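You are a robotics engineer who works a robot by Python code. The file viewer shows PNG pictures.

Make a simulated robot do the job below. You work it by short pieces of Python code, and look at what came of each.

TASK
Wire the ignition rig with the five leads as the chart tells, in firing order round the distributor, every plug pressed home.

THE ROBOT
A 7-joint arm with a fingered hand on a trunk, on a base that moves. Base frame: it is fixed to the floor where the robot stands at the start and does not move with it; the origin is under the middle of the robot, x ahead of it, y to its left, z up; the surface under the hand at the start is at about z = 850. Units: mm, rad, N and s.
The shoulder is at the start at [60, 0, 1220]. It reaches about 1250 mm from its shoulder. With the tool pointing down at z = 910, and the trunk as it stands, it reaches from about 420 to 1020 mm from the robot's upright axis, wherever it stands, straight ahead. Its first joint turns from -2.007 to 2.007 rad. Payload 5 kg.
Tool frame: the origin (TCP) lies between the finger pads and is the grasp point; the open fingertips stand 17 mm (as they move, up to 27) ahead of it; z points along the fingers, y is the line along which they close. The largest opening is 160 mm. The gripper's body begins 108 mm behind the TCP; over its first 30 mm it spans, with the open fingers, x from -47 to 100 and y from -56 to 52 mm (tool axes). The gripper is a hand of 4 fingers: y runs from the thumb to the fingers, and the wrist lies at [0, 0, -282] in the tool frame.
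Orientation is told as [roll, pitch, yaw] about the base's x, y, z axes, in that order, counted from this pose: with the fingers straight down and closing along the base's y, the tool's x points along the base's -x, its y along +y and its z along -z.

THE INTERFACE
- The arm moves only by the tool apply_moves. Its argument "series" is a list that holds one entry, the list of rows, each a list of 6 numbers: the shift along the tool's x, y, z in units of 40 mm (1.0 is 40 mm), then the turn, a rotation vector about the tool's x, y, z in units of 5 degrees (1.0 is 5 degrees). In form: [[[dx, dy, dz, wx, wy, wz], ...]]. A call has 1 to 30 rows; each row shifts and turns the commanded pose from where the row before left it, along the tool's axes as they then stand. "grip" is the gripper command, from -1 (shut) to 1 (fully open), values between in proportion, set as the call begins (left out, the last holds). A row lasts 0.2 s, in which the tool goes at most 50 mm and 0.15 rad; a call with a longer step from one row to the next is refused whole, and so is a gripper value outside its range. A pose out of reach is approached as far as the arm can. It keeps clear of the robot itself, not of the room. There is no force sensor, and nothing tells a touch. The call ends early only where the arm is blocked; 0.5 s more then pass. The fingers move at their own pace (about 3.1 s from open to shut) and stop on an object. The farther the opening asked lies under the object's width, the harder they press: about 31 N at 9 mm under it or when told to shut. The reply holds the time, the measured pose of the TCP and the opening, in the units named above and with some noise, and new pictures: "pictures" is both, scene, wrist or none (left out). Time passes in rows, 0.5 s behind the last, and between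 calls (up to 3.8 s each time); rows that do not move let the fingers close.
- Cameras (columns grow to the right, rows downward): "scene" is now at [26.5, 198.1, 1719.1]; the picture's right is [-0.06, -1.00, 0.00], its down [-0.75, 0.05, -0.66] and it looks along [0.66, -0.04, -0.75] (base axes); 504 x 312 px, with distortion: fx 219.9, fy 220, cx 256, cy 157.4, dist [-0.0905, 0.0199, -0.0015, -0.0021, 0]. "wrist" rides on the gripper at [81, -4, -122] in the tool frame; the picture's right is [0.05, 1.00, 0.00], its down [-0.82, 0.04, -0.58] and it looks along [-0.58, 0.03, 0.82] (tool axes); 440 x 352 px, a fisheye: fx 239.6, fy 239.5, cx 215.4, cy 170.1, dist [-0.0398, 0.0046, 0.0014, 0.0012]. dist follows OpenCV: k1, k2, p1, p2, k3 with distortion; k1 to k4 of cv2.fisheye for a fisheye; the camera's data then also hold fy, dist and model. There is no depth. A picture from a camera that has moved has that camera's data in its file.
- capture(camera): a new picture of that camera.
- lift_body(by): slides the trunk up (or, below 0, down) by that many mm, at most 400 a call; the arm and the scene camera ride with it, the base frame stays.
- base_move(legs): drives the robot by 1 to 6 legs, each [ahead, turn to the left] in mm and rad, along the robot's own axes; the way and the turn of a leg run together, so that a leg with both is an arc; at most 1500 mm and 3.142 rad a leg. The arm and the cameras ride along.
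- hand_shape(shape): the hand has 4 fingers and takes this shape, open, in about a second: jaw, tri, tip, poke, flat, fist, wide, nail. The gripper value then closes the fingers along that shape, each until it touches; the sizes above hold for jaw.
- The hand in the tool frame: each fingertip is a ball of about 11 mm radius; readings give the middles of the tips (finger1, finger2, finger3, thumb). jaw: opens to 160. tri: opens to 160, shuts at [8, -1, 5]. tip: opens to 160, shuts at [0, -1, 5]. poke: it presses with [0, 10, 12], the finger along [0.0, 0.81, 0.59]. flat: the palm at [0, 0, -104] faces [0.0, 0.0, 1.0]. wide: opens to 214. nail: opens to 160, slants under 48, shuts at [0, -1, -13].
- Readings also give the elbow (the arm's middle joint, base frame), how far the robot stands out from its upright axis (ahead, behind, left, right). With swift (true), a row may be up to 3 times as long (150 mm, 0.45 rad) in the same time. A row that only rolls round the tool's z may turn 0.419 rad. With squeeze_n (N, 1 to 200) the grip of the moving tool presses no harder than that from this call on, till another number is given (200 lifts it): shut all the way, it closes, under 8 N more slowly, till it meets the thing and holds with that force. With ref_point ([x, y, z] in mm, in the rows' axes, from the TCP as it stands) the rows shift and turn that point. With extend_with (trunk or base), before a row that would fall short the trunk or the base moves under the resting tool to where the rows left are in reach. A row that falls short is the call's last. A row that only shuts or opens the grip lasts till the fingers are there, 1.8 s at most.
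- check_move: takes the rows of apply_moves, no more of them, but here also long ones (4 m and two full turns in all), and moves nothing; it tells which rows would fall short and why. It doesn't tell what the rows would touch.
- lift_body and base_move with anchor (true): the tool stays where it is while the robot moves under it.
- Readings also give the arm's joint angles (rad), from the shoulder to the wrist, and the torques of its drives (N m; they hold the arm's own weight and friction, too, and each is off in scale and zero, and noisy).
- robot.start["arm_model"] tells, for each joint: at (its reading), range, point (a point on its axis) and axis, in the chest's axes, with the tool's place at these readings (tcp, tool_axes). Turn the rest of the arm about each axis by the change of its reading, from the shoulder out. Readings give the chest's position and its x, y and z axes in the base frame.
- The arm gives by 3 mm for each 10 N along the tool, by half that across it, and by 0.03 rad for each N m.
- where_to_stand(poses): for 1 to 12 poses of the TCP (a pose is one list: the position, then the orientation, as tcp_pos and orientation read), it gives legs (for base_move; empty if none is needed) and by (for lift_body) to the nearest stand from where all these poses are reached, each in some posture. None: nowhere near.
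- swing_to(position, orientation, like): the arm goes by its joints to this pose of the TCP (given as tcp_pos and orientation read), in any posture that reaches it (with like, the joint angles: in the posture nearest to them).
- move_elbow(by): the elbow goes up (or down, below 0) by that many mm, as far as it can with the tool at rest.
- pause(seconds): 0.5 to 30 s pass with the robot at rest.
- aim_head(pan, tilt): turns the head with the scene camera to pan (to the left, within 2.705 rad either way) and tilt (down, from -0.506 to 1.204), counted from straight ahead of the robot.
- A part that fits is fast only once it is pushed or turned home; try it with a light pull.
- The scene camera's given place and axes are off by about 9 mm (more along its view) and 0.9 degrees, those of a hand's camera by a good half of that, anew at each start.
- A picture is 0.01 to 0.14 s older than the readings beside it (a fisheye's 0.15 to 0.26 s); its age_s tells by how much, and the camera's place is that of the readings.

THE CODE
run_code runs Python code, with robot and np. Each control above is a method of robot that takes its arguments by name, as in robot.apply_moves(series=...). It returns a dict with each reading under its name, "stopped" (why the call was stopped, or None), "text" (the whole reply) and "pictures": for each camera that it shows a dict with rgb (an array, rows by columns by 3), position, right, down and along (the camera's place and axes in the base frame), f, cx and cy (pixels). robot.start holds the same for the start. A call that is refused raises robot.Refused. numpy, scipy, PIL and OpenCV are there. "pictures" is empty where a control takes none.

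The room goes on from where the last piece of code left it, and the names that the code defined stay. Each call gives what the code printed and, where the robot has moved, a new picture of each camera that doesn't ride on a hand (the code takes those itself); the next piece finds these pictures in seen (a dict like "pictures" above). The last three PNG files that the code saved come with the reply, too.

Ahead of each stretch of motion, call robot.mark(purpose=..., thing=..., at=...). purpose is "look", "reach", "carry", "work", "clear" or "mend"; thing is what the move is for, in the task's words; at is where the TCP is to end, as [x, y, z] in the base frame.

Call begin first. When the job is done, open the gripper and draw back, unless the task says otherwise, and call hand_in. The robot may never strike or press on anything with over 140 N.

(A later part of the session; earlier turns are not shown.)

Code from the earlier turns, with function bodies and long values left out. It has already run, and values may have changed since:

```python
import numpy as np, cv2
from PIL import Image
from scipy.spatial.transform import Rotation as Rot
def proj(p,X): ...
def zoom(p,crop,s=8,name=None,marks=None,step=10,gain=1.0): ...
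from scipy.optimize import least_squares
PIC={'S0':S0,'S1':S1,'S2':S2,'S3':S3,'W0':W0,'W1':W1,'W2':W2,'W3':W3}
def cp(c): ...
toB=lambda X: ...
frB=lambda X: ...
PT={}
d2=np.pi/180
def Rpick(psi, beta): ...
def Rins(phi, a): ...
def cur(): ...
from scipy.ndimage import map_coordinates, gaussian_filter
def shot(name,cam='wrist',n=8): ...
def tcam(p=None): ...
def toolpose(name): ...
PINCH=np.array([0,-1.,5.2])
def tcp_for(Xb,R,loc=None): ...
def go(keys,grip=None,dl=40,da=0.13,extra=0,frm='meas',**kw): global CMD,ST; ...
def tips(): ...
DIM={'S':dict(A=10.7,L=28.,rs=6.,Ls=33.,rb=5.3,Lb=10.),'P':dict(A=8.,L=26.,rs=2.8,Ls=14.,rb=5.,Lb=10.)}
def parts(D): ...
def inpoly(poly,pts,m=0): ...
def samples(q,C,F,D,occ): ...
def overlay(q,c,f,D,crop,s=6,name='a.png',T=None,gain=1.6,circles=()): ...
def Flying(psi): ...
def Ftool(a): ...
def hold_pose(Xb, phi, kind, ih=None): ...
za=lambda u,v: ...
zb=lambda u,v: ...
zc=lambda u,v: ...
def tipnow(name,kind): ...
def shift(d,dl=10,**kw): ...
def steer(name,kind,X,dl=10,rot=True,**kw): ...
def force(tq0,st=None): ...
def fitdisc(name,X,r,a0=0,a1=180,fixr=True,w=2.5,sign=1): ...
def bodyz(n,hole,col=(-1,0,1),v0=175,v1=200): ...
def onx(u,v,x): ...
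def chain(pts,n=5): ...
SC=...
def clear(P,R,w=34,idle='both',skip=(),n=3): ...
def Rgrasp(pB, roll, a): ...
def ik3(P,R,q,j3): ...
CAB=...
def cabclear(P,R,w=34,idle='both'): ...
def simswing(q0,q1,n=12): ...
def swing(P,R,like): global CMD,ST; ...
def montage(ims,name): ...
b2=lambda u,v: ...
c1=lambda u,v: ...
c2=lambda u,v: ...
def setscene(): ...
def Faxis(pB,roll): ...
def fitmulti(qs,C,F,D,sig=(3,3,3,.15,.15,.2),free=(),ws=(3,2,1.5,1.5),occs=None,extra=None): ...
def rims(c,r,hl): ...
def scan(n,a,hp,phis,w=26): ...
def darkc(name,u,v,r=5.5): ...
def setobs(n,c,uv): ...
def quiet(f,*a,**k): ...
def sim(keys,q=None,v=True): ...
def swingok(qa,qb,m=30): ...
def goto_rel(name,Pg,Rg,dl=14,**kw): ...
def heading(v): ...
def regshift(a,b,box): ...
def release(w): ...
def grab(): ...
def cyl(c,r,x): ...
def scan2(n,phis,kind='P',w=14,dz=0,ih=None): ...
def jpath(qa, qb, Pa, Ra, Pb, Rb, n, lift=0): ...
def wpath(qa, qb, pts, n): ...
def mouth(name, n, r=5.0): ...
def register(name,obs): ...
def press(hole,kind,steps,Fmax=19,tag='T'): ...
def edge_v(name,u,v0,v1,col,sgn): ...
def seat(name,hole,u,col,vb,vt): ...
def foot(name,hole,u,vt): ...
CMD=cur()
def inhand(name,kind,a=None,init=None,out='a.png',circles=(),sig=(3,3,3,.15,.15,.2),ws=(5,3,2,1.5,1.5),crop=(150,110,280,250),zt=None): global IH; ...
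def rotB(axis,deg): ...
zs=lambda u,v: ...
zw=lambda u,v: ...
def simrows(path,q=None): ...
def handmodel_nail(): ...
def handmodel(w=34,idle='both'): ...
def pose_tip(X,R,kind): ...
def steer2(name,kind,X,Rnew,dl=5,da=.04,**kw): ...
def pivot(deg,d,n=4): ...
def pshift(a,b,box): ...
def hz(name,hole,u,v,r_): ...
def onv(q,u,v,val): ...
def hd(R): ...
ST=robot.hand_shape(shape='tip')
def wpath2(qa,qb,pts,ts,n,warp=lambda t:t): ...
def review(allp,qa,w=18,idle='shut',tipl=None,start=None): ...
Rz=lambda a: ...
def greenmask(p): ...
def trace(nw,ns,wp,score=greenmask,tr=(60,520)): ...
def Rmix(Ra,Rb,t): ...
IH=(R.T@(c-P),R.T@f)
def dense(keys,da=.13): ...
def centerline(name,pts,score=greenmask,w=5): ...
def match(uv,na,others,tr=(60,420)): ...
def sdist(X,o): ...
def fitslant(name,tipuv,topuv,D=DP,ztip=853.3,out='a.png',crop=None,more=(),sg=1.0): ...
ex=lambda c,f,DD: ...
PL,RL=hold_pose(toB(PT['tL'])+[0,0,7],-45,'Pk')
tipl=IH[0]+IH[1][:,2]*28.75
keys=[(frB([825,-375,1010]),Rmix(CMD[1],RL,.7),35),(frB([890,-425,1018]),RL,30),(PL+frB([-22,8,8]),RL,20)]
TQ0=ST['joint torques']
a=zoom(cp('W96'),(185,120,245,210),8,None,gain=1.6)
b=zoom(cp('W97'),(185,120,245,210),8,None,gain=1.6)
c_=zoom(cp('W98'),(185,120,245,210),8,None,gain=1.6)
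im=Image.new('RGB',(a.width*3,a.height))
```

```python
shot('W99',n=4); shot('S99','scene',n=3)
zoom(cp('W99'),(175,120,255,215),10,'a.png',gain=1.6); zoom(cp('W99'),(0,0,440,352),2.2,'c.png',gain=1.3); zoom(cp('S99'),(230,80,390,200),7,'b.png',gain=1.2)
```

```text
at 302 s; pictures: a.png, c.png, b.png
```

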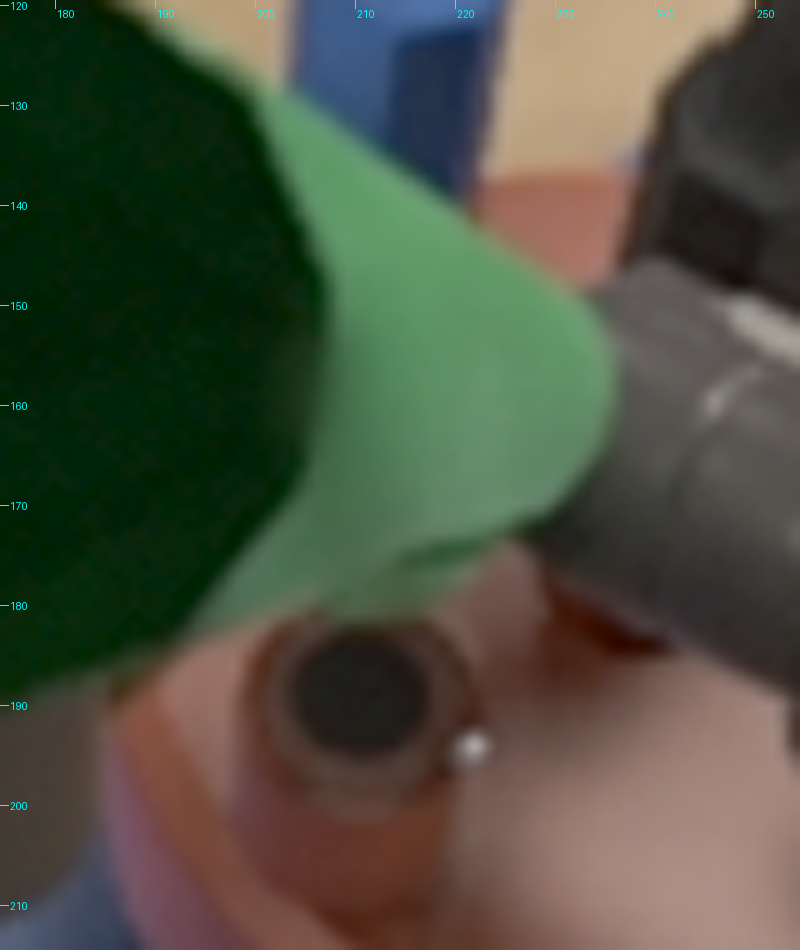

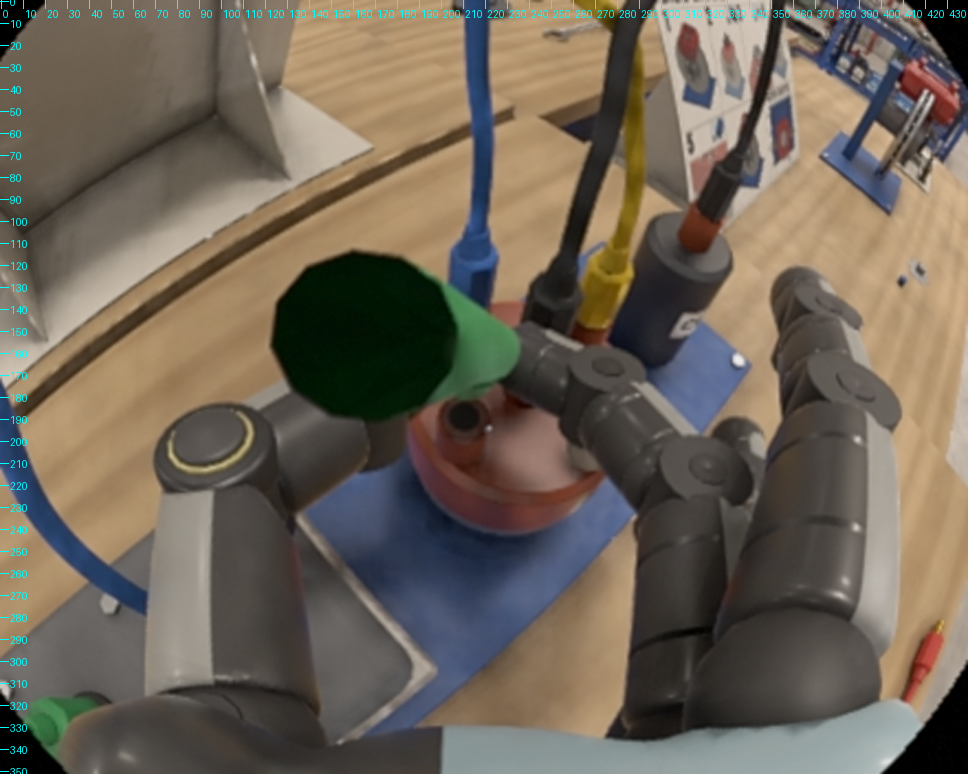

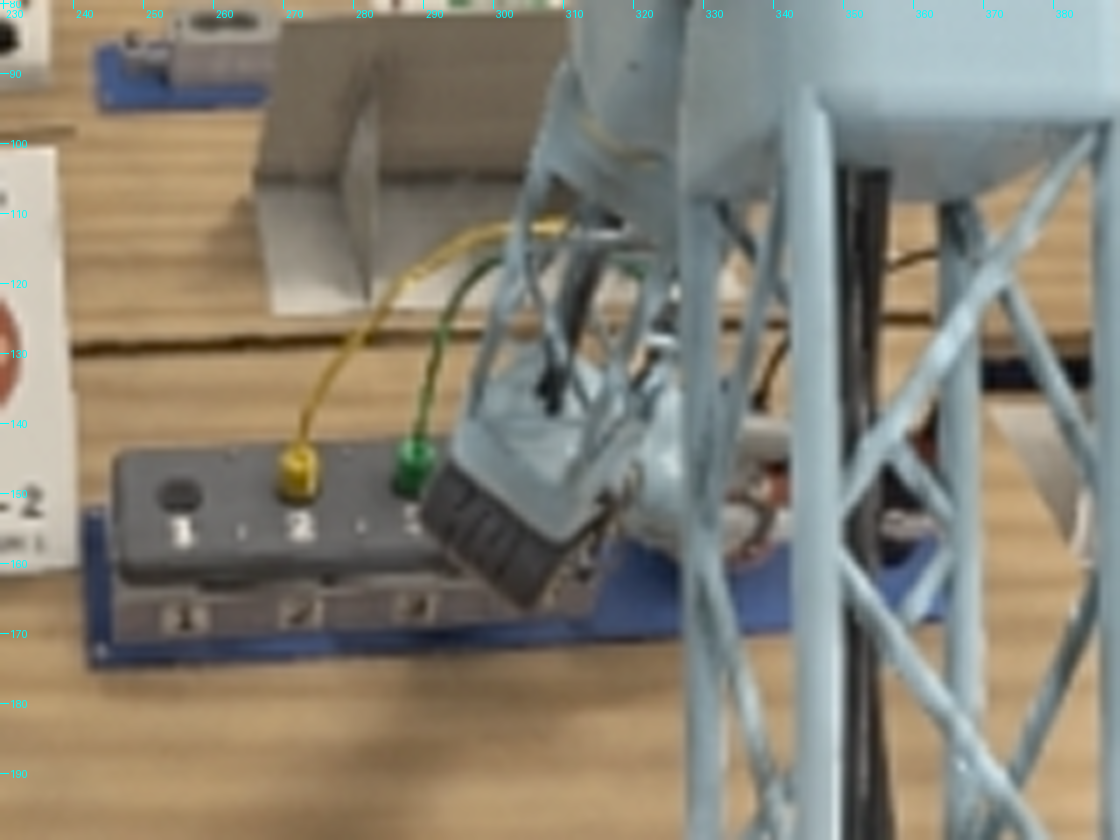

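```python
tc_=tcam()
def edges(a,side=0,c=np.array([-.9,0,4.9])):
    F=Ftool(a); F=Rot.from_rotvec(np.cross(F[:,2],[0,1,0])*side*d2).as_matrix()@F
    near=F[:,0]*np.sign(F[:,0]@(tc_['position']-c-F[:,2]*(F[:,2]@(tc_['position']-c))))
    L=proj(tc_,np.array([c+F[:,2]*13.75+near*8,c-F[:,2]*12.5+near*8,c-F[:,2]*13.75,c+F[:,2]*28.75])); return L.round(1).tolist(),(c+F[:,2]*28.75)
for a_ in (66.8,58,54,50,46,42,38): print(a_,*edges(a_,-2))
for sd in (-2,-5,-8): print(sd,*edges(46,sd))
for n in ('W96','W97','W98','W99'):
    g=PIC[n]['rgb'][160:192,211:215].astype(float).mean(1); print(n,' '.join('%d:%d/%d'%(160+i,g[i,1],g[i,1]-g[i,0]) for i in range(len(g))))
cc,r_,e=fitdisc('W99',PT['tL'],4.8,-60,240); print(toB(cc),toB(PT['tL']),e)
shot('W100',n=3); print(np.abs(PIC['W100']['rgb'].astype(float)-PIC['W99']['rgb'])[100:200,120:240].mean()); zoom(cp('W100'),(175,120,255,215),10,'a.png',gain=1.6)
```

```text
66.8 [[211.9, 186.4], [215.0, 165.8], [215.5, 153.3], [210.9, 186.0]] [-27.31  -1.    16.22]
58 [[212.0, 184.3], [214.8, 169.8], [215.4, 156.4], [211.1, 180.6]] [-25.27  -1.    20.13]
54 [[212.0, 183.2], [214.7, 171.5], [215.4, 157.9], [211.2, 178.1]] [-24.15  -1.    21.79]
50 [[212.0, 182.0], [214.6, 173.2], [215.3, 159.4], [211.3, 175.5]] [-22.91  -1.    23.37]
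46 [[212.1, 180.7], [214.5, 174.9], [215.2, 161.0], [211.4, 172.9]] [-21.57  -1.    24.86]
42 [[212.1, 179.5], [214.4, 176.4], [215.2, 162.6], [211.6, 170.3]] [-20.13  -1.    26.25]
38 [[212.2, 178.1], [214.4, 178.0], [215.1, 164.3], [211.7, 167.6]] [-18.59  -1.    27.54]
-2 [[212.1, 180.7], [214.5, 174.9], [215.2, 161.0], [211.4, 172.9]] [-21.57  -1.    24.86]
-5 [[211.0, 180.7], [215.7, 174.9], [216.5, 161.1], [209.5, 172.8]] [-21.5   -2.51  24.8 ]
-8 [[210.0, 180.6], [216.8, 175.0], [217.7, 161.2], [207.5, 172.7]] [-21.38  -4.    24.68]
W96 160:61/36 161:72/39 162:74/42 163:73/44 164:71/43 165:68/41 166:61/37 167:51/32 168:44/27 169:42/23 170:41/22 171:41/22 172:41/21 173:41/21 174:39/20 175:38/19 176:38/19 177:38/19 178:38/19 179:37/18 180:37/18 181:36/18 182:37/18 183:37/17 184:37/17 185:37/16 186:36/8 187:42/-5 188:45/-18 189:49/-28 190:61/-34 191:75/-39
W97 160:42/27 161:40/25 162:39/24 163:37/23 164:37/22 165:38/22 166:37/22 167:36/23 168:37/24 169:37/23 170:37/22 171:34/20 172:33/17 173:34/15 174:33/13 175:33/14 176:33/13 177:34/13 178:34/13 179:35/13 180:35/13 181:35/13 182:36/13 183:35/11 184:32/8 185:23/4 186:9/1 187:5/0 188:5/0 189:5/0 190:6/-1 191:6/-1
W98 160:39/24 161:38/24 162:38/24 163:38/24 164:38/24 165:39/24 166:40/24 167:39/22 168:36/20 169:32/19 170:26/19 171:29/20 172:32/20 173:30/20 174:29/18 175:35/16 176:39/15 177:40/14 178:40/13 179:40/13 180:40/12 181:38/8 182:32/3 183:19/0 184:8/-2 185:5/-1 186:5/-1 187:5/-1 188:6/-1 189:6/0 190:6/0 191:7/0
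W99 160:83/43 161:81/42 162:80/42 163:79/41 164:78/40 165:76/38 166:75/37 167:74/36 168:73/34 169:72/33 170:70/31 171:69/30 172:68/28 173:68/27 174:68/26 175:64/24 176:59/22 177:56/21 178:54/19 179:53/17 180:50/13 181:42/5 182:23/-2 183:12/-5 184:8/-5 185:7/-2 186:7/-1 187:7/-1 188:8/-1 189:7/-1 190:8/-1 191:8/0
[ 970.63 -447.74  967.54] [ 970.23 -447.32  967.54] 0.6965454925188491
26.022333333333332
at 306 s; pictures: a.png
```

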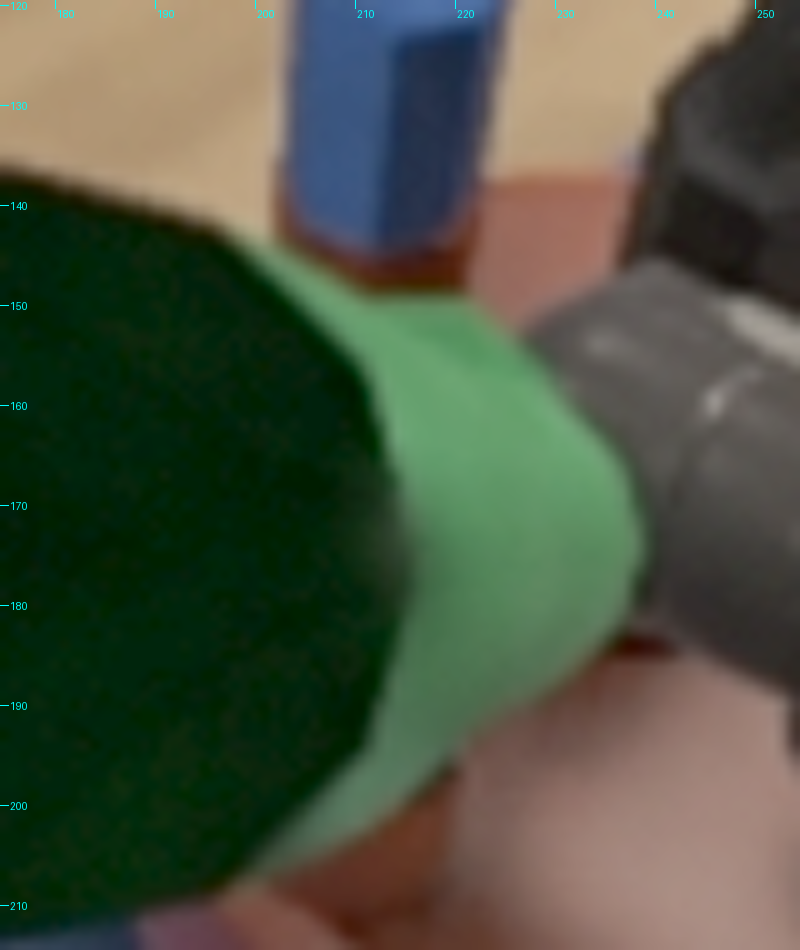

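```python
Pm,Rm=toolpose('W100'); P,R=CMD; f_=Rm[:,2]*[1,1,0]; f_/=np.linalg.norm(f_)
H=cc+f_*.3; tip_t=np.array([-21.3,-2,25.1]); off=P-Pm
Pa=H+f_*1.3+[0,0,3]-Rm@tip_t+off
tip_u=np.array([-.9,0,4.9])+Rm.T@np.array([0,0,-28.75])
Pc=H+[0,0,-5.5]-Rm@tip_u+off
Pb=Pa+[0,0,-8]; print(toB(Pa),toB(Pb),toB(Pc))
robot.mark(purpose='work',thing='green lead plug into the left distributor tower',at=list(Pc))
go([(Pa,R,6),(Pa,R),(Pb,R,4),(Pb,R)],frm='cmd'); F1=force(TQ0)
go([(Pb+(Pc-Pb)*.5+[0,0,.5],R,3),(Pc,R,3)],frm='cmd'); shot('W101',n=6); print(F1,force(TQ0))
zoom(cp('W101'),(175,120,255,215),10,'a.png',gain=1.6)
```

```text
[ 960.51 -439.78  998.36] [ 960.51 -439.78  990.36] [ 967.82 -445.48  991.84]
t 307.6 stop None tcpB [ 959.34 -437.79  996.7 ] grip 12.5 q [0.047, 0.761, 0.007, 2.208, 0.815, -1.054, 1.398] tips [[29.5, 99.4, 3.2], [-0.6, 15.1, 5.8], [-29.9, 97.4, 3.4], [0.1, -16.9, 2.6]] tq [0.64, -23.23, -0.26, -2.99, 0.17, 1.93, -0.1]
   off aim [-1.17  1.98  6.34] [0.1 0.9 0.1]
t 308.8 stop None tcpB [ 964.41 -441.39  999.6 ] grip 13.1 q [0.052, 0.759, 0.003, 2.194, 0.817, -1.033, 1.382] tips [[29.5, 99.4, 3.2], [-0.3, 15.7, 6.6], [-29.9, 97.4, 3.4], [0.1, -16.9, 2.6]] tq [2.24, -23.81, -0.85, -5.85, -0.39, 2.11, -0.29]
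   off aim [-3.41  4.09  7.76] [-0.01  0.33  0.05]
[ 0.76  0.72 12.57] [-6.    4.21 15.38]
at 310 s; pictures: scene, a.png
```

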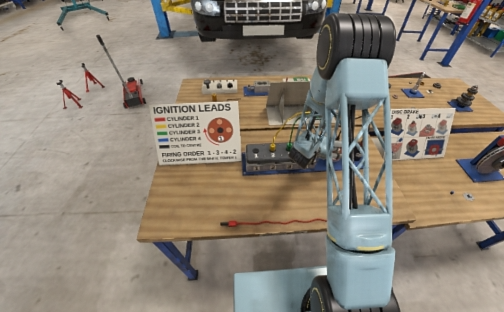

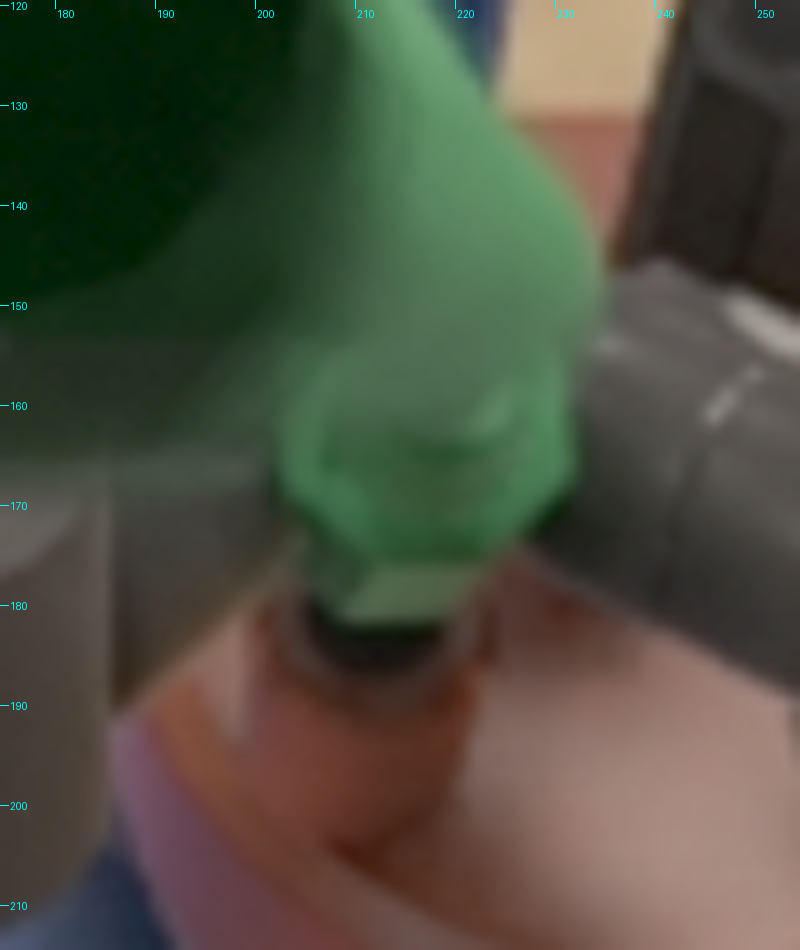

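```python
P,R=CMD; ctr=np.array([-.9,0,4.9]); side=np.cross([0,0,1.],f_)
def tcpc(fw,z,sd=0): return H*[1,1,0]+f_*fw+side*sd+[0,0,z]-Rm@ctr+off
K=[(tcpc(-8,1001),R,6),(tcpc(-28,998.5,-2),R,10),(tcpc(-28,988.5,-2),R,6),(tcpc(-19,989.5,-1.5),R,4),(tcpc(-10.5,990,-1),R,4)]
for k in K: print(toB(k[0]),clear(k[0]-off,R,13,'shut',n=3),cabclear(k[0]-off,R,13,'shut'))
print(toB(off))
```

```text
[ 962.24 -439.75 1002.04] [(13.9, 'f2tip', 'pC'), (15.8, 'f2', 'pC'), (21.2, 'th', 'p4')] (8.1, 'th', 'blue')
[ 946.86 -426.81  999.54] [(14.6, 'th', 'p4'), (26.8, 'thtip', 'tLT'), (29.0, 'f2tip', 'tLT')] (5.8, 'th', 'blue')
[ 946.86 -426.81  989.54] [(5.3, 'th', 'p4'), (19.3, 'thtip', 'tLT'), (21.3, 'f2tip', 'tLT')] (5.9, 'th', 'blue')
[ 953.5  -432.91  990.54] [(8.4, 'th', 'p4'), (15.4, 'thtip', 'tLT'), (17.4, 'f2tip', 'tLT')] (7.2, 'th', 'blue')
[ 959.78 -438.65  991.04] [(10.6, 'th', 'p4'), (13.3, 'thtip', 'tLT'), (15.3, 'f2tip', 'tLT')] (8.9, 'th', 'blue')
[-0.14 -0.52 -1.72]
at 310 s; pictures: none, as the robot has not moved
```

```python
robot.mark(purpose='mend',thing='green lead plug: stand it upright in the pinch against the tower',at=list(K[-1][0]))
go(K[:3],frm='cmd'); TQ0=ST['joint torques']
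go(K[3:],frm='cmd'); shot('W102',n=6); print(force(TQ0))
zoom(cp('W102'),(175,120,255,215),10,'a.png',gain=1.6)
```

```text
t 312.5 stop None tcpB [ 946.69 -425.96  990.4 ] grip 12.6 q [0.035, 0.763, 0.017, 2.236, 0.826, -1.073, 1.414] tips [[29.5, 99.4, 3.2], [-0.3, 15.7, 6.6], [-29.9, 97.4, 3.4], [0.1, -16.9, 2.6]] tq [-0.63, -31.71, 0.1, -7.01, -0.55, -1.65, -0.13]
   off aim [-0.17  0.86  0.86] [-0.01  0.27  0.07]
t 314.3 stop None tcpB [ 959.   -436.11  991.2 ] grip 11.8 q [0.049, 0.764, 0.009, 2.206, 0.817, -1.042, 1.395] tips [[29.5, 99.4, 3.2], [0.1, 15.2, 6.4], [-29.9, 97.4, 3.4], [-0.2, -16.2, 2.0]] tq [1.1, -32.62, -1.44, -9.61, -0.55, -2.19, -0.22]
   off aim [-0.78  2.55  0.16] [ 0.04 -0.01  0.  ]
[-4.1   3.78  0.19]
at 316 s; pictures: scene, a.png
```

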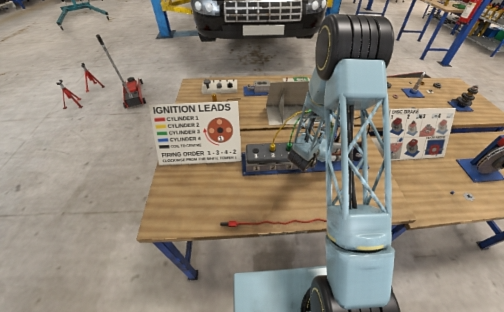

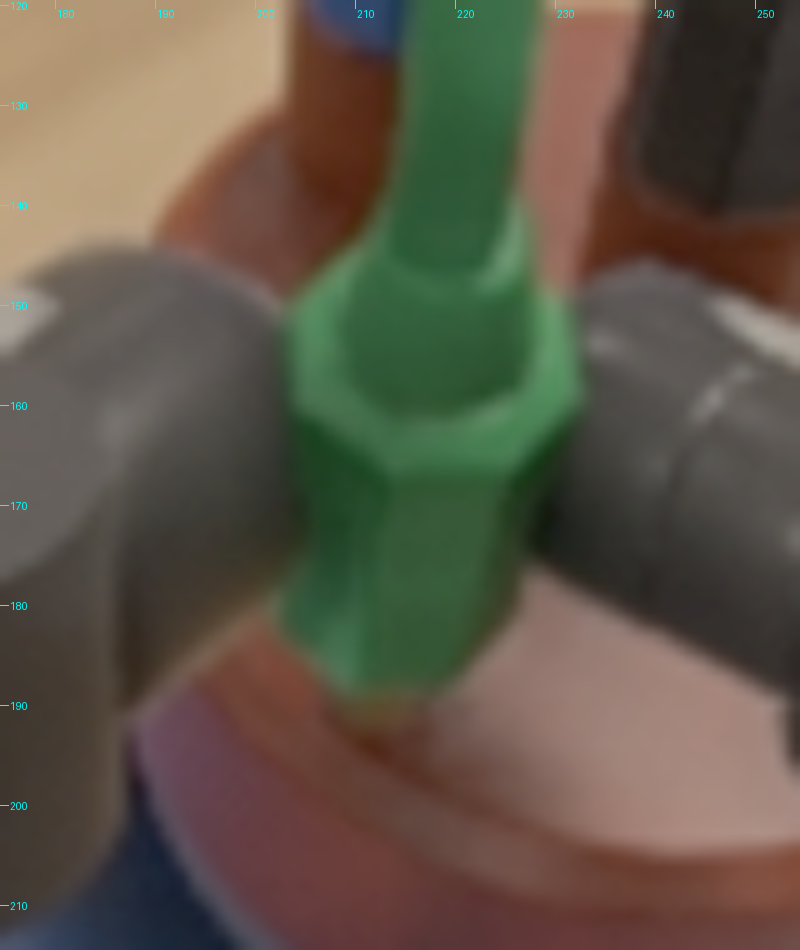

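```python
shot('W103',n=10); print(force(TQ0))
inhand('W103','Pk',init=(np.array([-1.5,.8,3.8]),Ftool(69)),sig=(1,1,1,.08,.08,.3),ws=(3,2,1.5,1.5),circles=[(H,5),(H,9.3),(H-[0,0,20.5],9.3)],crop=(175,120,255,215))
zoom(cp('W103'),(0,0,440,352),2.2,'c.png',gain=1.3)
t,ax=tipnow('W103','Pk'); print('tip rel hole',(t-H)@f_,(t-H)@side,(t-H)[2],'axis',ax@f_,ax@side)
```

```text
[-4.1   3.78  0.19]
in hand: centre [-1.63  0.72  3.5 ] a 70.3 side -0.5 pinch in plug [-2.35  1.43 -0.95] tip [-28.69   0.49  13.2 ] res 0.13 | tipB [ 959.6  -438.53  960.6 ] axisB [-0.06  0.03 -1.  ]
tip rel hole -14.594780016956287 -1.4786033074926994 -6.947459317575294 axis -0.06257207058492116 -0.024287672869595864
at 322 s; pictures: a.png, c.png
```

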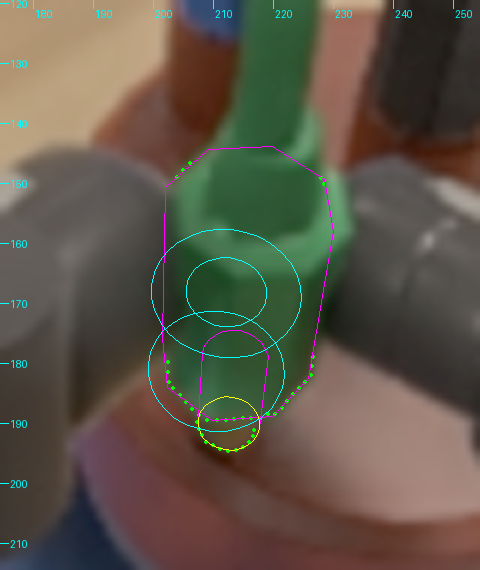

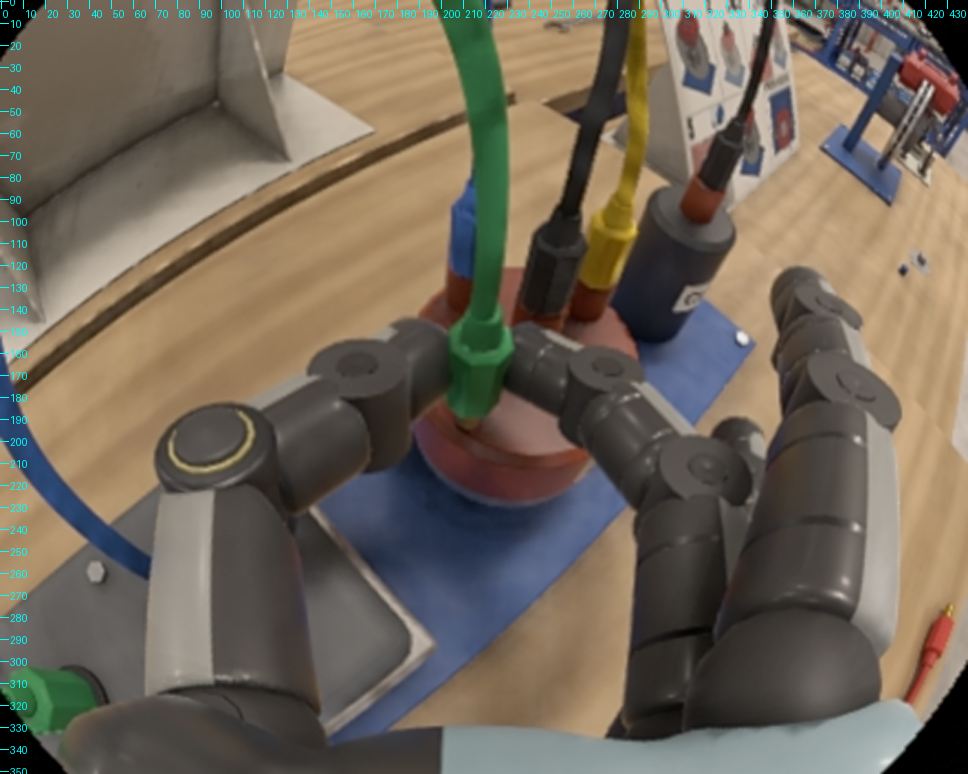

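```python
ST=robot.pause(seconds=0.5); print(force(TQ0),toB(cur()[0]),toB(CMD[0]),ST['grip_width'])
shot('W104',n=10)
q=tcam(); q['rgb']=PIC['W104']['rgb']
for D_ in (DIM['P'],DIM['Pk']):
  for r0 in (0,10,-10):
    F0=Rot.from_rotvec(np.cross(Ftool(71)[:,2],[0,1,0])*-3*d2).as_matrix()@Ftool(71)@Rz(r0)
    c,f,DD,T,e=fitmulti([q],np.array([-1.6,1.4,3.5]),F0,D_,sig=(1,1,1,.06,.06,.2),ws=(2.5,2,1.5),occs=[[np.array([185,165,19.]),np.array([243,162,13.])]])
    print(c,round(np.degrees(np.arctan2(-f[0,2],f[2,2])),1),round(np.degrees(np.arcsin(f[1,2])),1),c+f[:,2]*28.75,round(e,3))
overlay(q,c,f,D_,(185,125,245,205),12,'a.png',T[0])
```

```text
[-0.42  0.93 -0.04] [ 959.45 -436.09  991.8 ] [ 959.78 -438.65  991.04] 11.9
[-2.2   0.84  5.28] 73.1 -2.0 [-29.69  -0.17  13.63] 0.214
[-2.16  0.89  5.36] 73.3 -2.1 [-29.68  -0.15  13.62] 0.225
[-1.89  0.84  5.11] 73.4 -2.0 [-29.43  -0.17  13.3 ] 0.196
[-0.53  0.78  2.67] 71.7 -1.6 [-27.82  -0.03  11.68] 0.217
[-0.43  0.82  2.56] 71.7 -1.8 [-27.71  -0.06  11.6 ] 0.186
[0.01 0.85 2.4 ] 72.3 -2.1 [-27.36  -0.18  11.15] 0.205
at 329 s; pictures: scene, a.png
```

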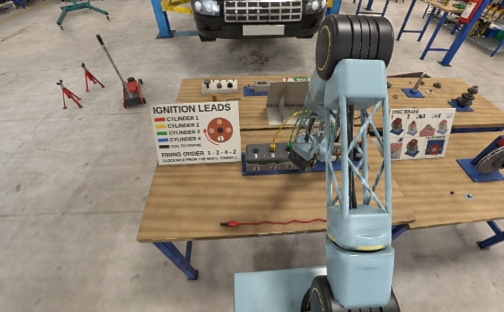

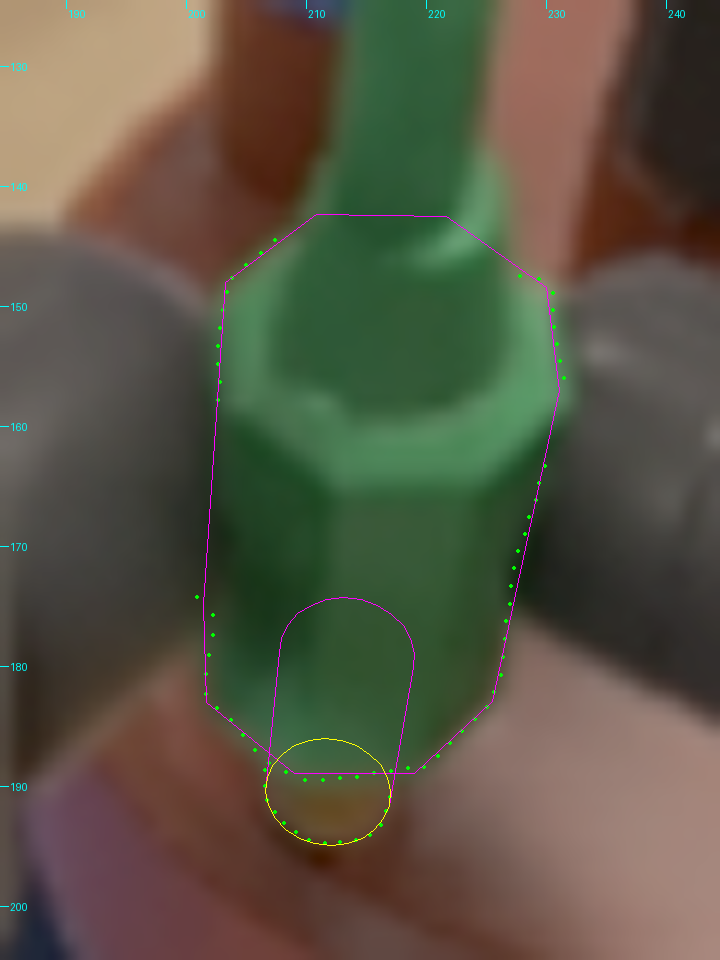

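```python
def warpmatch(na,nb,X,r=9):
    # patch round X (a vertical plane facing the camera) seen in na, searched in nb; gives the pixel where X is in nb
    qa,qb=cp(na),cp(nb); d=X-qa['position']; d/=np.linalg.norm(d); e1=np.cross(d,[0,0,1.]); e1/=np.linalg.norm(e1); e2=np.array([0,0,1.])
    g=np.mgrid[-r:r+.1:.6,-r:r+.1:.6].reshape(2,-1).T; V=X+g[:,:1]*e1+g[:,1:]*e2; Ua,Ub=proj(qa,V),proj(qb,V)
    def smp(q,U): 
        v=np.concatenate([map_coordinates(gaussian_filter(np.sqrt(q['rgb'][:,:,c].astype(float)),.7),[U[:,1],U[:,0]],order=1) for c in range(3)]); return (v-v.mean())/v.std()
    ta=smp(qa,Ua); s=least_squares(lambda x:smp(qb,Ub+x)-ta,[0.,0.],diff_step=None,x_scale=1,jac='3-point'); return proj(qb,X)[0]+s.x,s.x,np.std(s.fun)
m97,_,e=fitdisc('W97',PT['tL'],4.8,-20,200); print(toB(m97),e); m98,_,e=fitdisc('W98',PT['tL'],4.8,-40,220); print(toB(m98),e)
register('W97',{'tL':proj(cp('W97'),m97)[0]})
obs={}
for n,X in dict(fy=PT['tR']+[0,0,3]-f_*8,fk=PT['tc']+[0,0,24]-f_*8,fc=PT['coil']+[0,0,0]-f_*8,fb=PT['tB']+[0,0,3]-f_*8+side*3).items():
    u,dx,e=warpmatch('W97','W104',X); PT[n]=X; print(n,u,dx,round(e,2))
    if e<.5: obs[n]=u
register('W104',obs)
IH=(np.array([-1.1,.8,3.9]),Rot.from_rotvec(np.cross(Ftool(72.5)[:,2],[0,1,0])*-2*d2).as_matrix()@Ftool(72.5))
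t,ax=tipnow('W104','Pk'); H=PT['tL']; print('tip rel hole',(t-H)@f_,(t-H)@side,(t-H)[2],'axis',ax@f_,ax@side, IH[0]+IH[1][:,2]*28.75)
```

```text
[ 970.37 -447.62  967.54] 0.38437700458287377
[ 970.41 -447.6   967.54] 0.611607260899216
reg [-0.09  0.23 -0.11] res [-0.  0.]
fy [272.45 129.87] [-0.59  1.19] 0.34
fk [252.33 128.06] [-2.28  6.15] 1.12
fc [325.05  86.94] [-0.05  0.73] 0.22
fb [210.73 124.35] [0.1  0.97] 0.43
reg [ 0.26 -0.29  0.85] res [ 0.4 -0.2 -0.1  0.1 -0.2  0.1]
tip rel hole -13.875913435494157 -0.7791410227697784 -5.510853636598199 axis -0.10115262897578617 0.002146611032431117 [-28.5   -0.2   12.54]
at 329 s; pictures: none, as the robot has not moved
```

```python
P,R=CMD; Pm,Rm=toolpose('W104')
Q=Rot.from_rotvec(np.cross(ax,[0,0,-1.])*.72).as_matrix()
def cmd_for(X): return P+(X-t)+(t-Pm)-Q@(t-Pm)
X1=H-f_*.7+[0,0,3.2]; X2=H-f_*.7+[0,0,-4]
K=[(P-f_*.8+[0,0,9],R,9.5),(cmd_for(X1),Q@R,8),(cmd_for(X1),Q@R),(cmd_for(X2),Q@R,4)]
print([clear(k[0],k[1],13,'shut',n=1) for k in K])
robot.mark(purpose='work',thing='green lead plug into the left distributor tower',at=list(K[-1][0]))
go(K,frm='cmd'); shot('W105',n=6); print(force(TQ0))
t2,ax2=tipnow('W105','Pk'); print('tip rel hole',(t2-H)@f_,(t2-H)@side,(t2-H)[2])
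zoom(cp('W105'),(180,130,250,220),11,'a.png',gain=1.9)
```

```text
[[(16.4, 'f2tip', 'pC')], [(5.4, 'f2tip', 'pC')], [(5.4, 'f2tip', 'pC')], [(5.4, 'f2tip', 'pC')]]
t 330.9 stop None tcpB [ 968.95 -445.19  993.9 ] grip 11.8 q [0.04, 0.803, -0.007, 2.187, 0.792, -1.124, 1.422] tips [[29.5, 99.4, 3.2], [0.1, 15.2, 6.4], [-29.9, 97.4, 3.4], [-0.3, -16.8, 3.1]] tq [0.58, -29.5, -1.02, -4.32, 0.16, -0.81, -0.09]
   off aim [0.96 0.7  1.45] [ 0.27  0.16 -0.17]
[3.02 1.03 2.79]
tip rel hole -0.7013228416426308 0.2514786156104997 -4.371321465524034
at 332 s; pictures: scene, a.png
```

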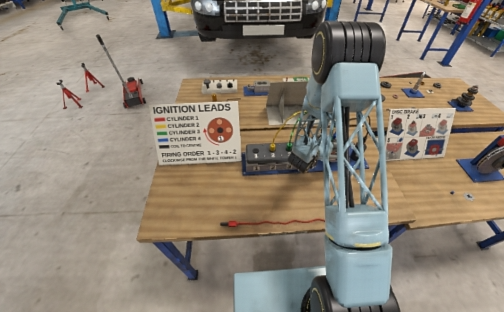

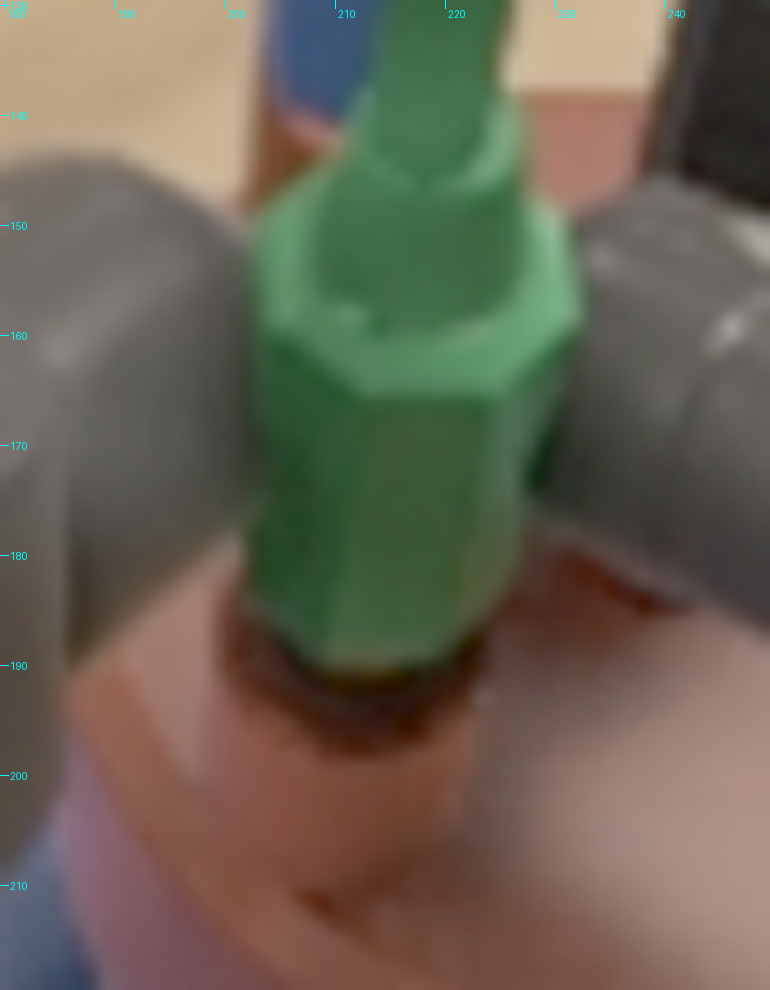

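```python
n=press('tL','Pk',[6,6,4,3,2.5,2],Fmax=18.5)
shot('W106',n=12); print(force(TQ0), toB(cur()[0]), toB(CMD[0]),ST['grip_width'])
zoom(cp('W106'),(170,125,270,220),10,'a.png',gain=1.9)
```

```text
0 cmd 986.5 depth 8.6 F [2.48 1.33 5.09] None
1 cmd 980.5 depth 11.3 F [ 2.14  0.02 11.88] None
2 cmd 976.5 depth 15.1 F [ 4.27 -0.01 11.44] None
3 cmd 973.5 depth 15.6 F [ 4.3   0.23 18.91] None
[ 4.3   0.23 18.91] [ 968.62 -444.71  983.4 ] [ 967.99 -445.89  973.45] 11.9
at 340 s; pictures: scene, a.png
```

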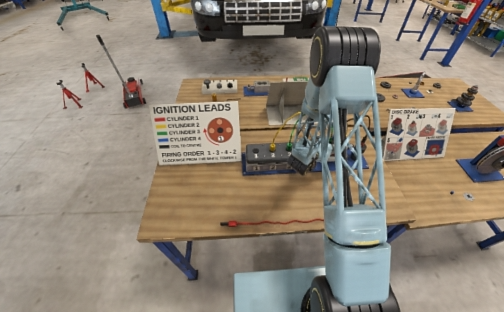

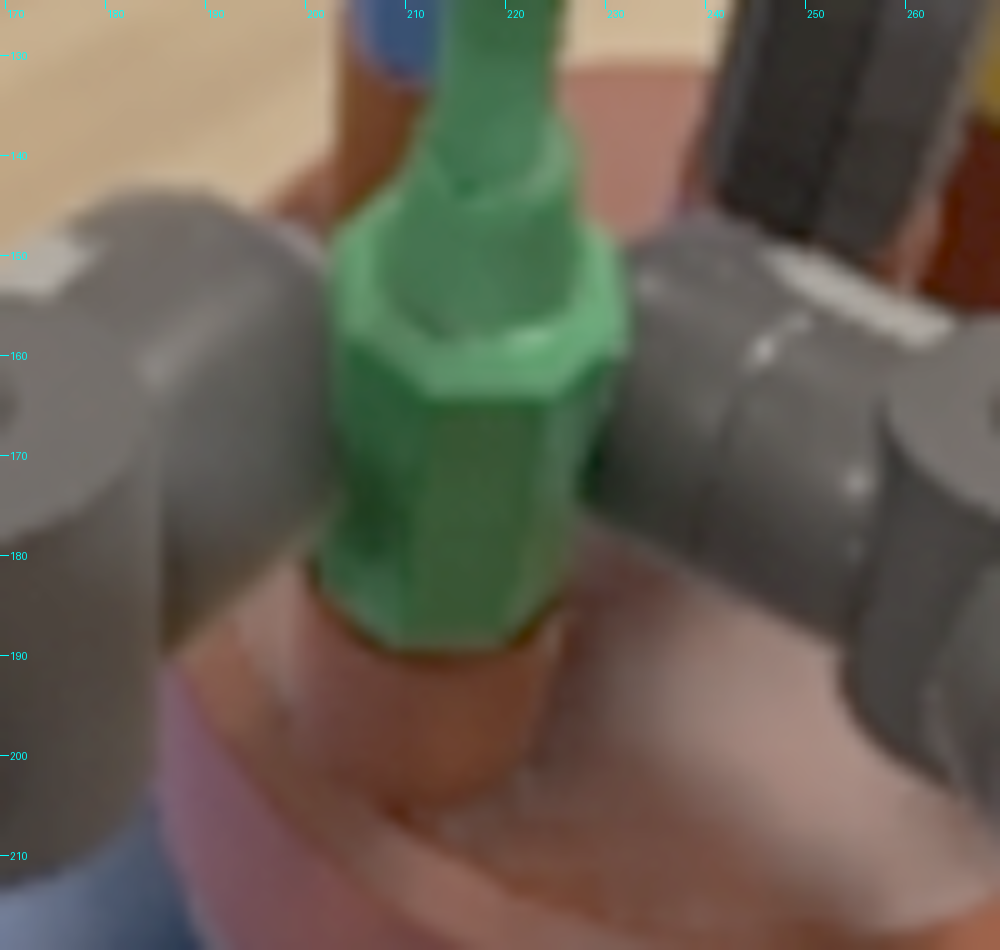

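```python
print('W105 rim',hz('W105','tL',211,198.4,9.3),'foot',hz('W105','tL',210,212.5,9.3)); print('W106 body',hz('W106','tL',214,189.3,8.2),'foot',hz('W106','tL',212,205.5,9.3))
robot.mark(purpose='work',thing='light pull on the green plug in the left tower',at=list(CMD[0]+[0,0,13]))
quiet(shift,[0,0,13],dl=7); shot('W107',n=10); print(force(TQ0), toB(cur()[0]), toB(CMD[0]))
a=zoom(cp('W106'),(180,130,250,215),9,None,gain=1.9); b=zoom(cp('W107'),(180,130,250,215),9,None,gain=1.9)
im=Image.new('RGB',(a.width*2,a.height)); im.paste(a,(0,0)); im.paste(b,(a.width,0)); im.save('a.png')
shot('S107','scene'); zoom(cp('S107'),(200,90,410,240),6,'b.png'); zoom(cp('W107'),(0,0,440,352),2.2,'c.png',gain=1.3)
```

```text
W105 rim 966.7280340846805 foot 943.0311586407604
W106 body 967.3462542559362 foot 945.8317299117114
[ 2.08  0.92 -8.92] [ 967.44 -444.4   984.1 ] [ 967.99 -445.89  986.45]
at 340 s; pictures: scene, a.png, b.png, c.png
```

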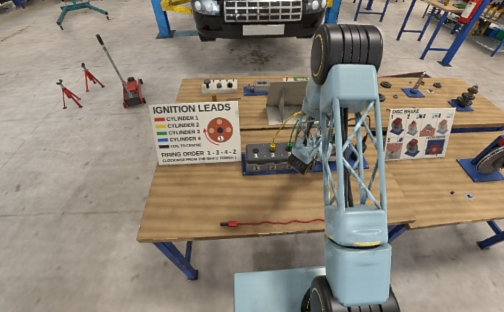

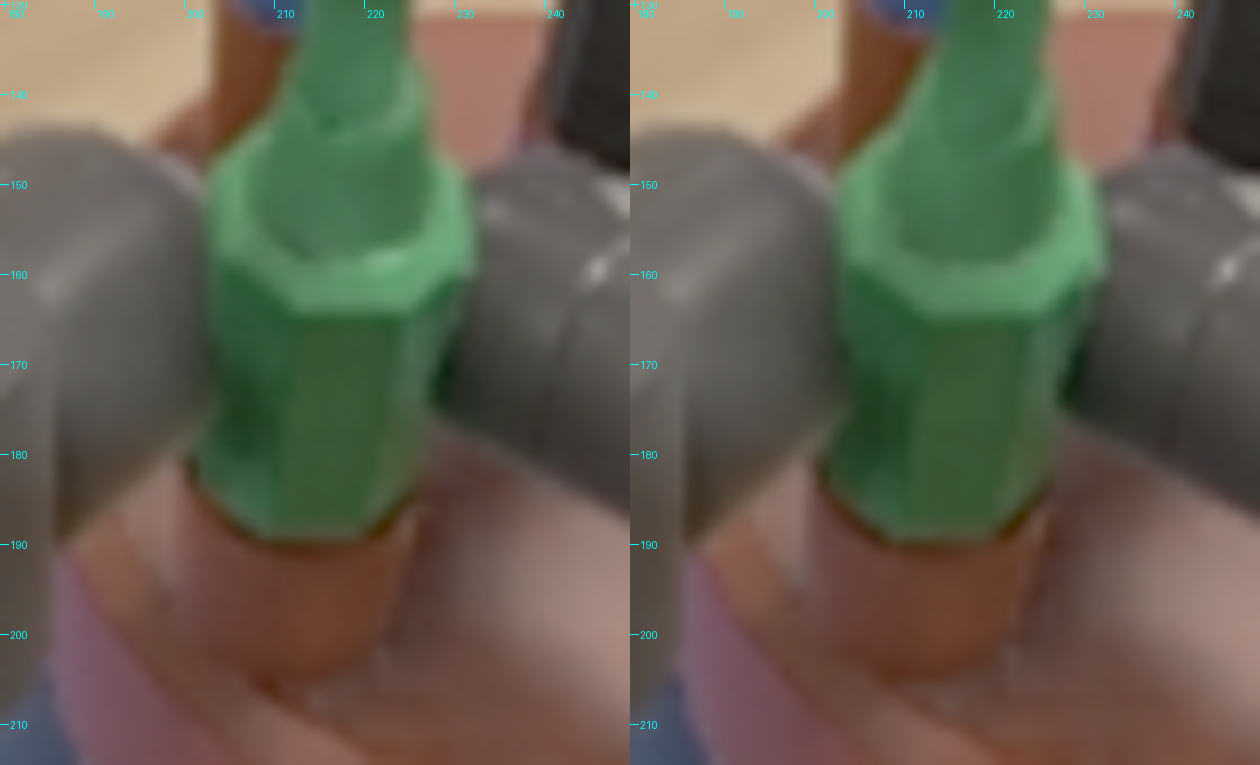

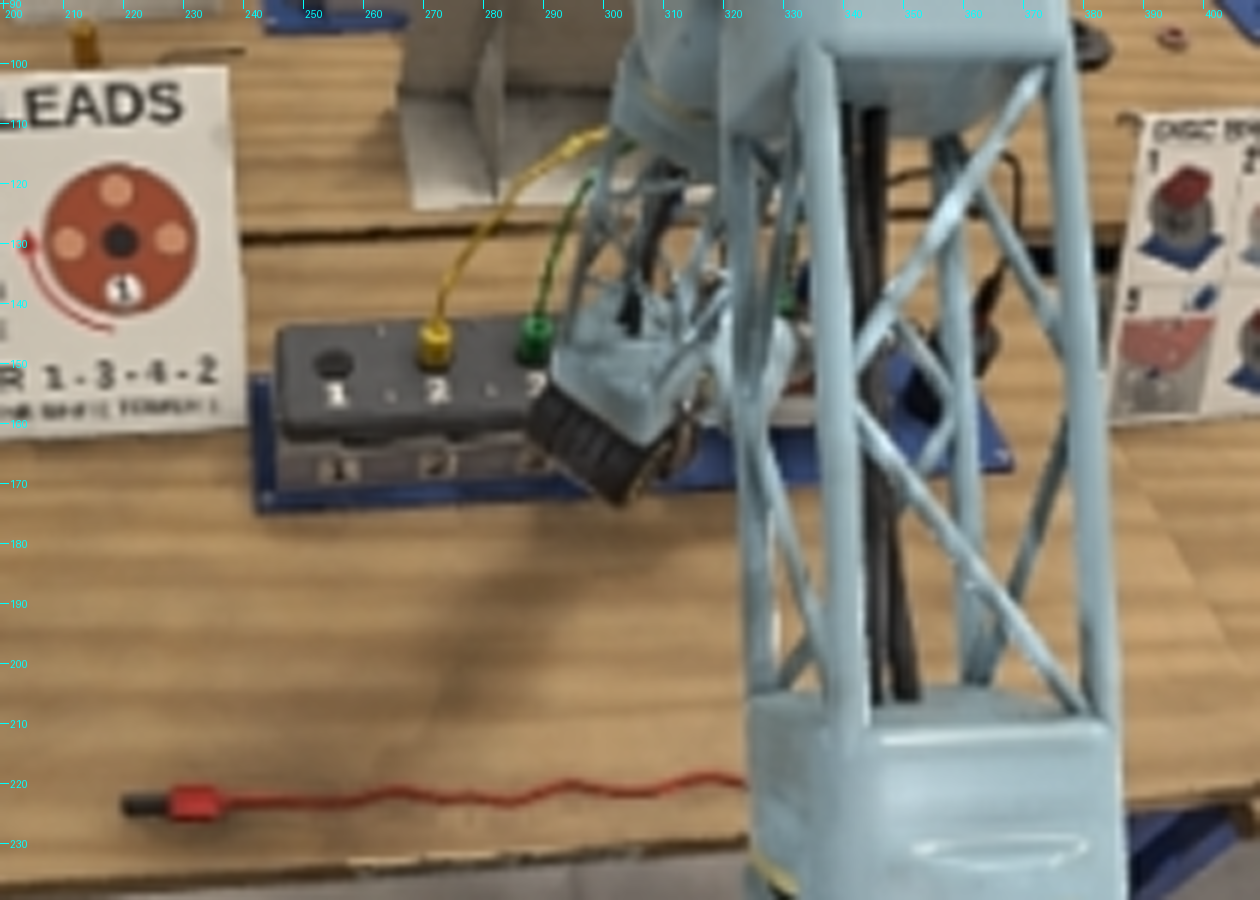

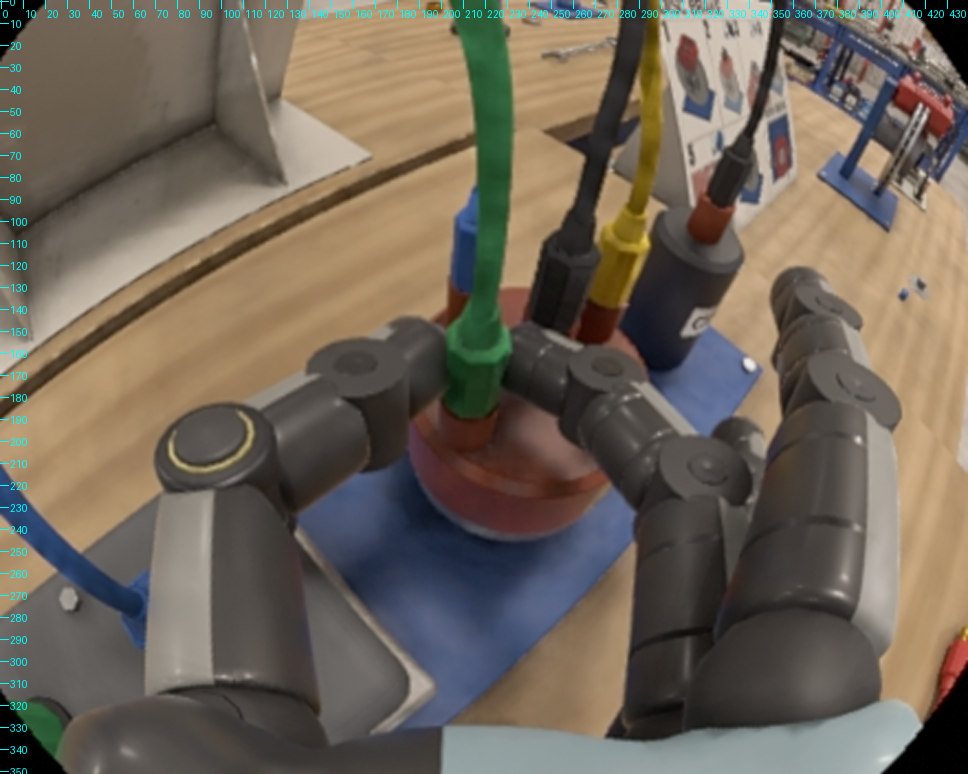

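```python
SC['pL']=('cyl',(970.3,-447.4,9.1,1005))
Gc=np.array([(970.7,-253.3,987),(968,-256,1040),(962,-275,1105),(955,-320,1155),(952,-380,1160),(958,-425,1115),(967,-445,1050),(970.3,-447.4,1005)],float)
Gc=np.concatenate([np.linspace(Gc[i],Gc[i+1],4,endpoint=False) for i in range(len(Gc)-1)]); CAB['green']=np.c_[Gc,np.full(len(Gc),3.5)]
s=cp('S107'); CR_=frB([647.7,23.6,860.5]); print(proj(s,CR_))
Rp=Rpick(90,18); Pp=tcp_for([647.7,20.6,864],Rp); Ppre=Pp-Rp[:,2]*60
for j3 in (0,.4,.8,1.1):
    print(j3,ik3(Pp,Rp,[0,.8,j3,2.2,2.6,-.5,.7],j3),ik3(Ppre,Rp,[0,.8,j3,2.2,2.6,-.5,.7],j3)[0])
R_=Rins(-42,72)
for j3 in (0,.4,.8): print('ins',ik3(PT['h1']+[0,0,50]-R_@PINCH,R_,[-.5,.9,j3,2,1.4,-.9,1.2],j3))
scan('h1',72,19,[-48,-44,-40,-36],w=22)
```

```text
[[232.44 222.93]]
0 (array([-0.42,  0.64,  0.  ,  2.45,  4.97, -0.3 , -1.41]), np.float64(5.212978032295996e-06)) [-0.38  0.48  0.    2.49  4.54 -0.3  -1.  ]
0.4 (array([-0.05,  0.68,  0.4 ,  2.45,  2.53,  0.08,  0.97]), np.float64(1.271775155188516e-05)) [-0.01  0.52  0.4   2.49  4.18 -0.12 -0.68]
0.8 (array([ 0.31,  0.85,  0.8 ,  2.45,  1.3 , -0.28,  2.1 ]), np.float64(6.814140059656082e-07)) [ 0.34  0.65  0.8   2.49  1.93 -0.16  1.52]
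1.1 (array([ 0.55,  1.14,  1.1 ,  2.45,  1.38, -0.65,  1.91]), np.float64(7.842644213573906e-08)) [ 0.58  0.89  1.1   2.49  1.65 -0.46  1.73]
ins (array([-0.58,  0.86,  0.  ,  1.99,  1.42, -1.2 ,  1.27]), np.float64(2.6032631221818803e-07))
ins (array([-0.26,  0.91,  0.4 ,  1.99,  1.27, -1.47,  1.2 ]), np.float64(4.23172816301919e-07))
ins (array([ 0.05,  1.09,  0.8 ,  1.99,  1.07, -1.78,  1.07]), np.float64(2.488717290225747e-06))
h1 72 19 -48 [(7.0, 'thtip', 'block'), (8.5, 'th', 'block')]
h1 72 19 -44 [(7.0, 'thtip', 'block'), (8.5, 'th', 'block')]
h1 72 19 -40 [(4.3, 'f3', 'block'), (7.0, 'thtip', 'block')]
h1 72 19 -36 [(-0.6, 'f3', 'block'), (7.0, 'thtip', 'block')]
at 340 s; pictures: none, as the robot has not moved
```

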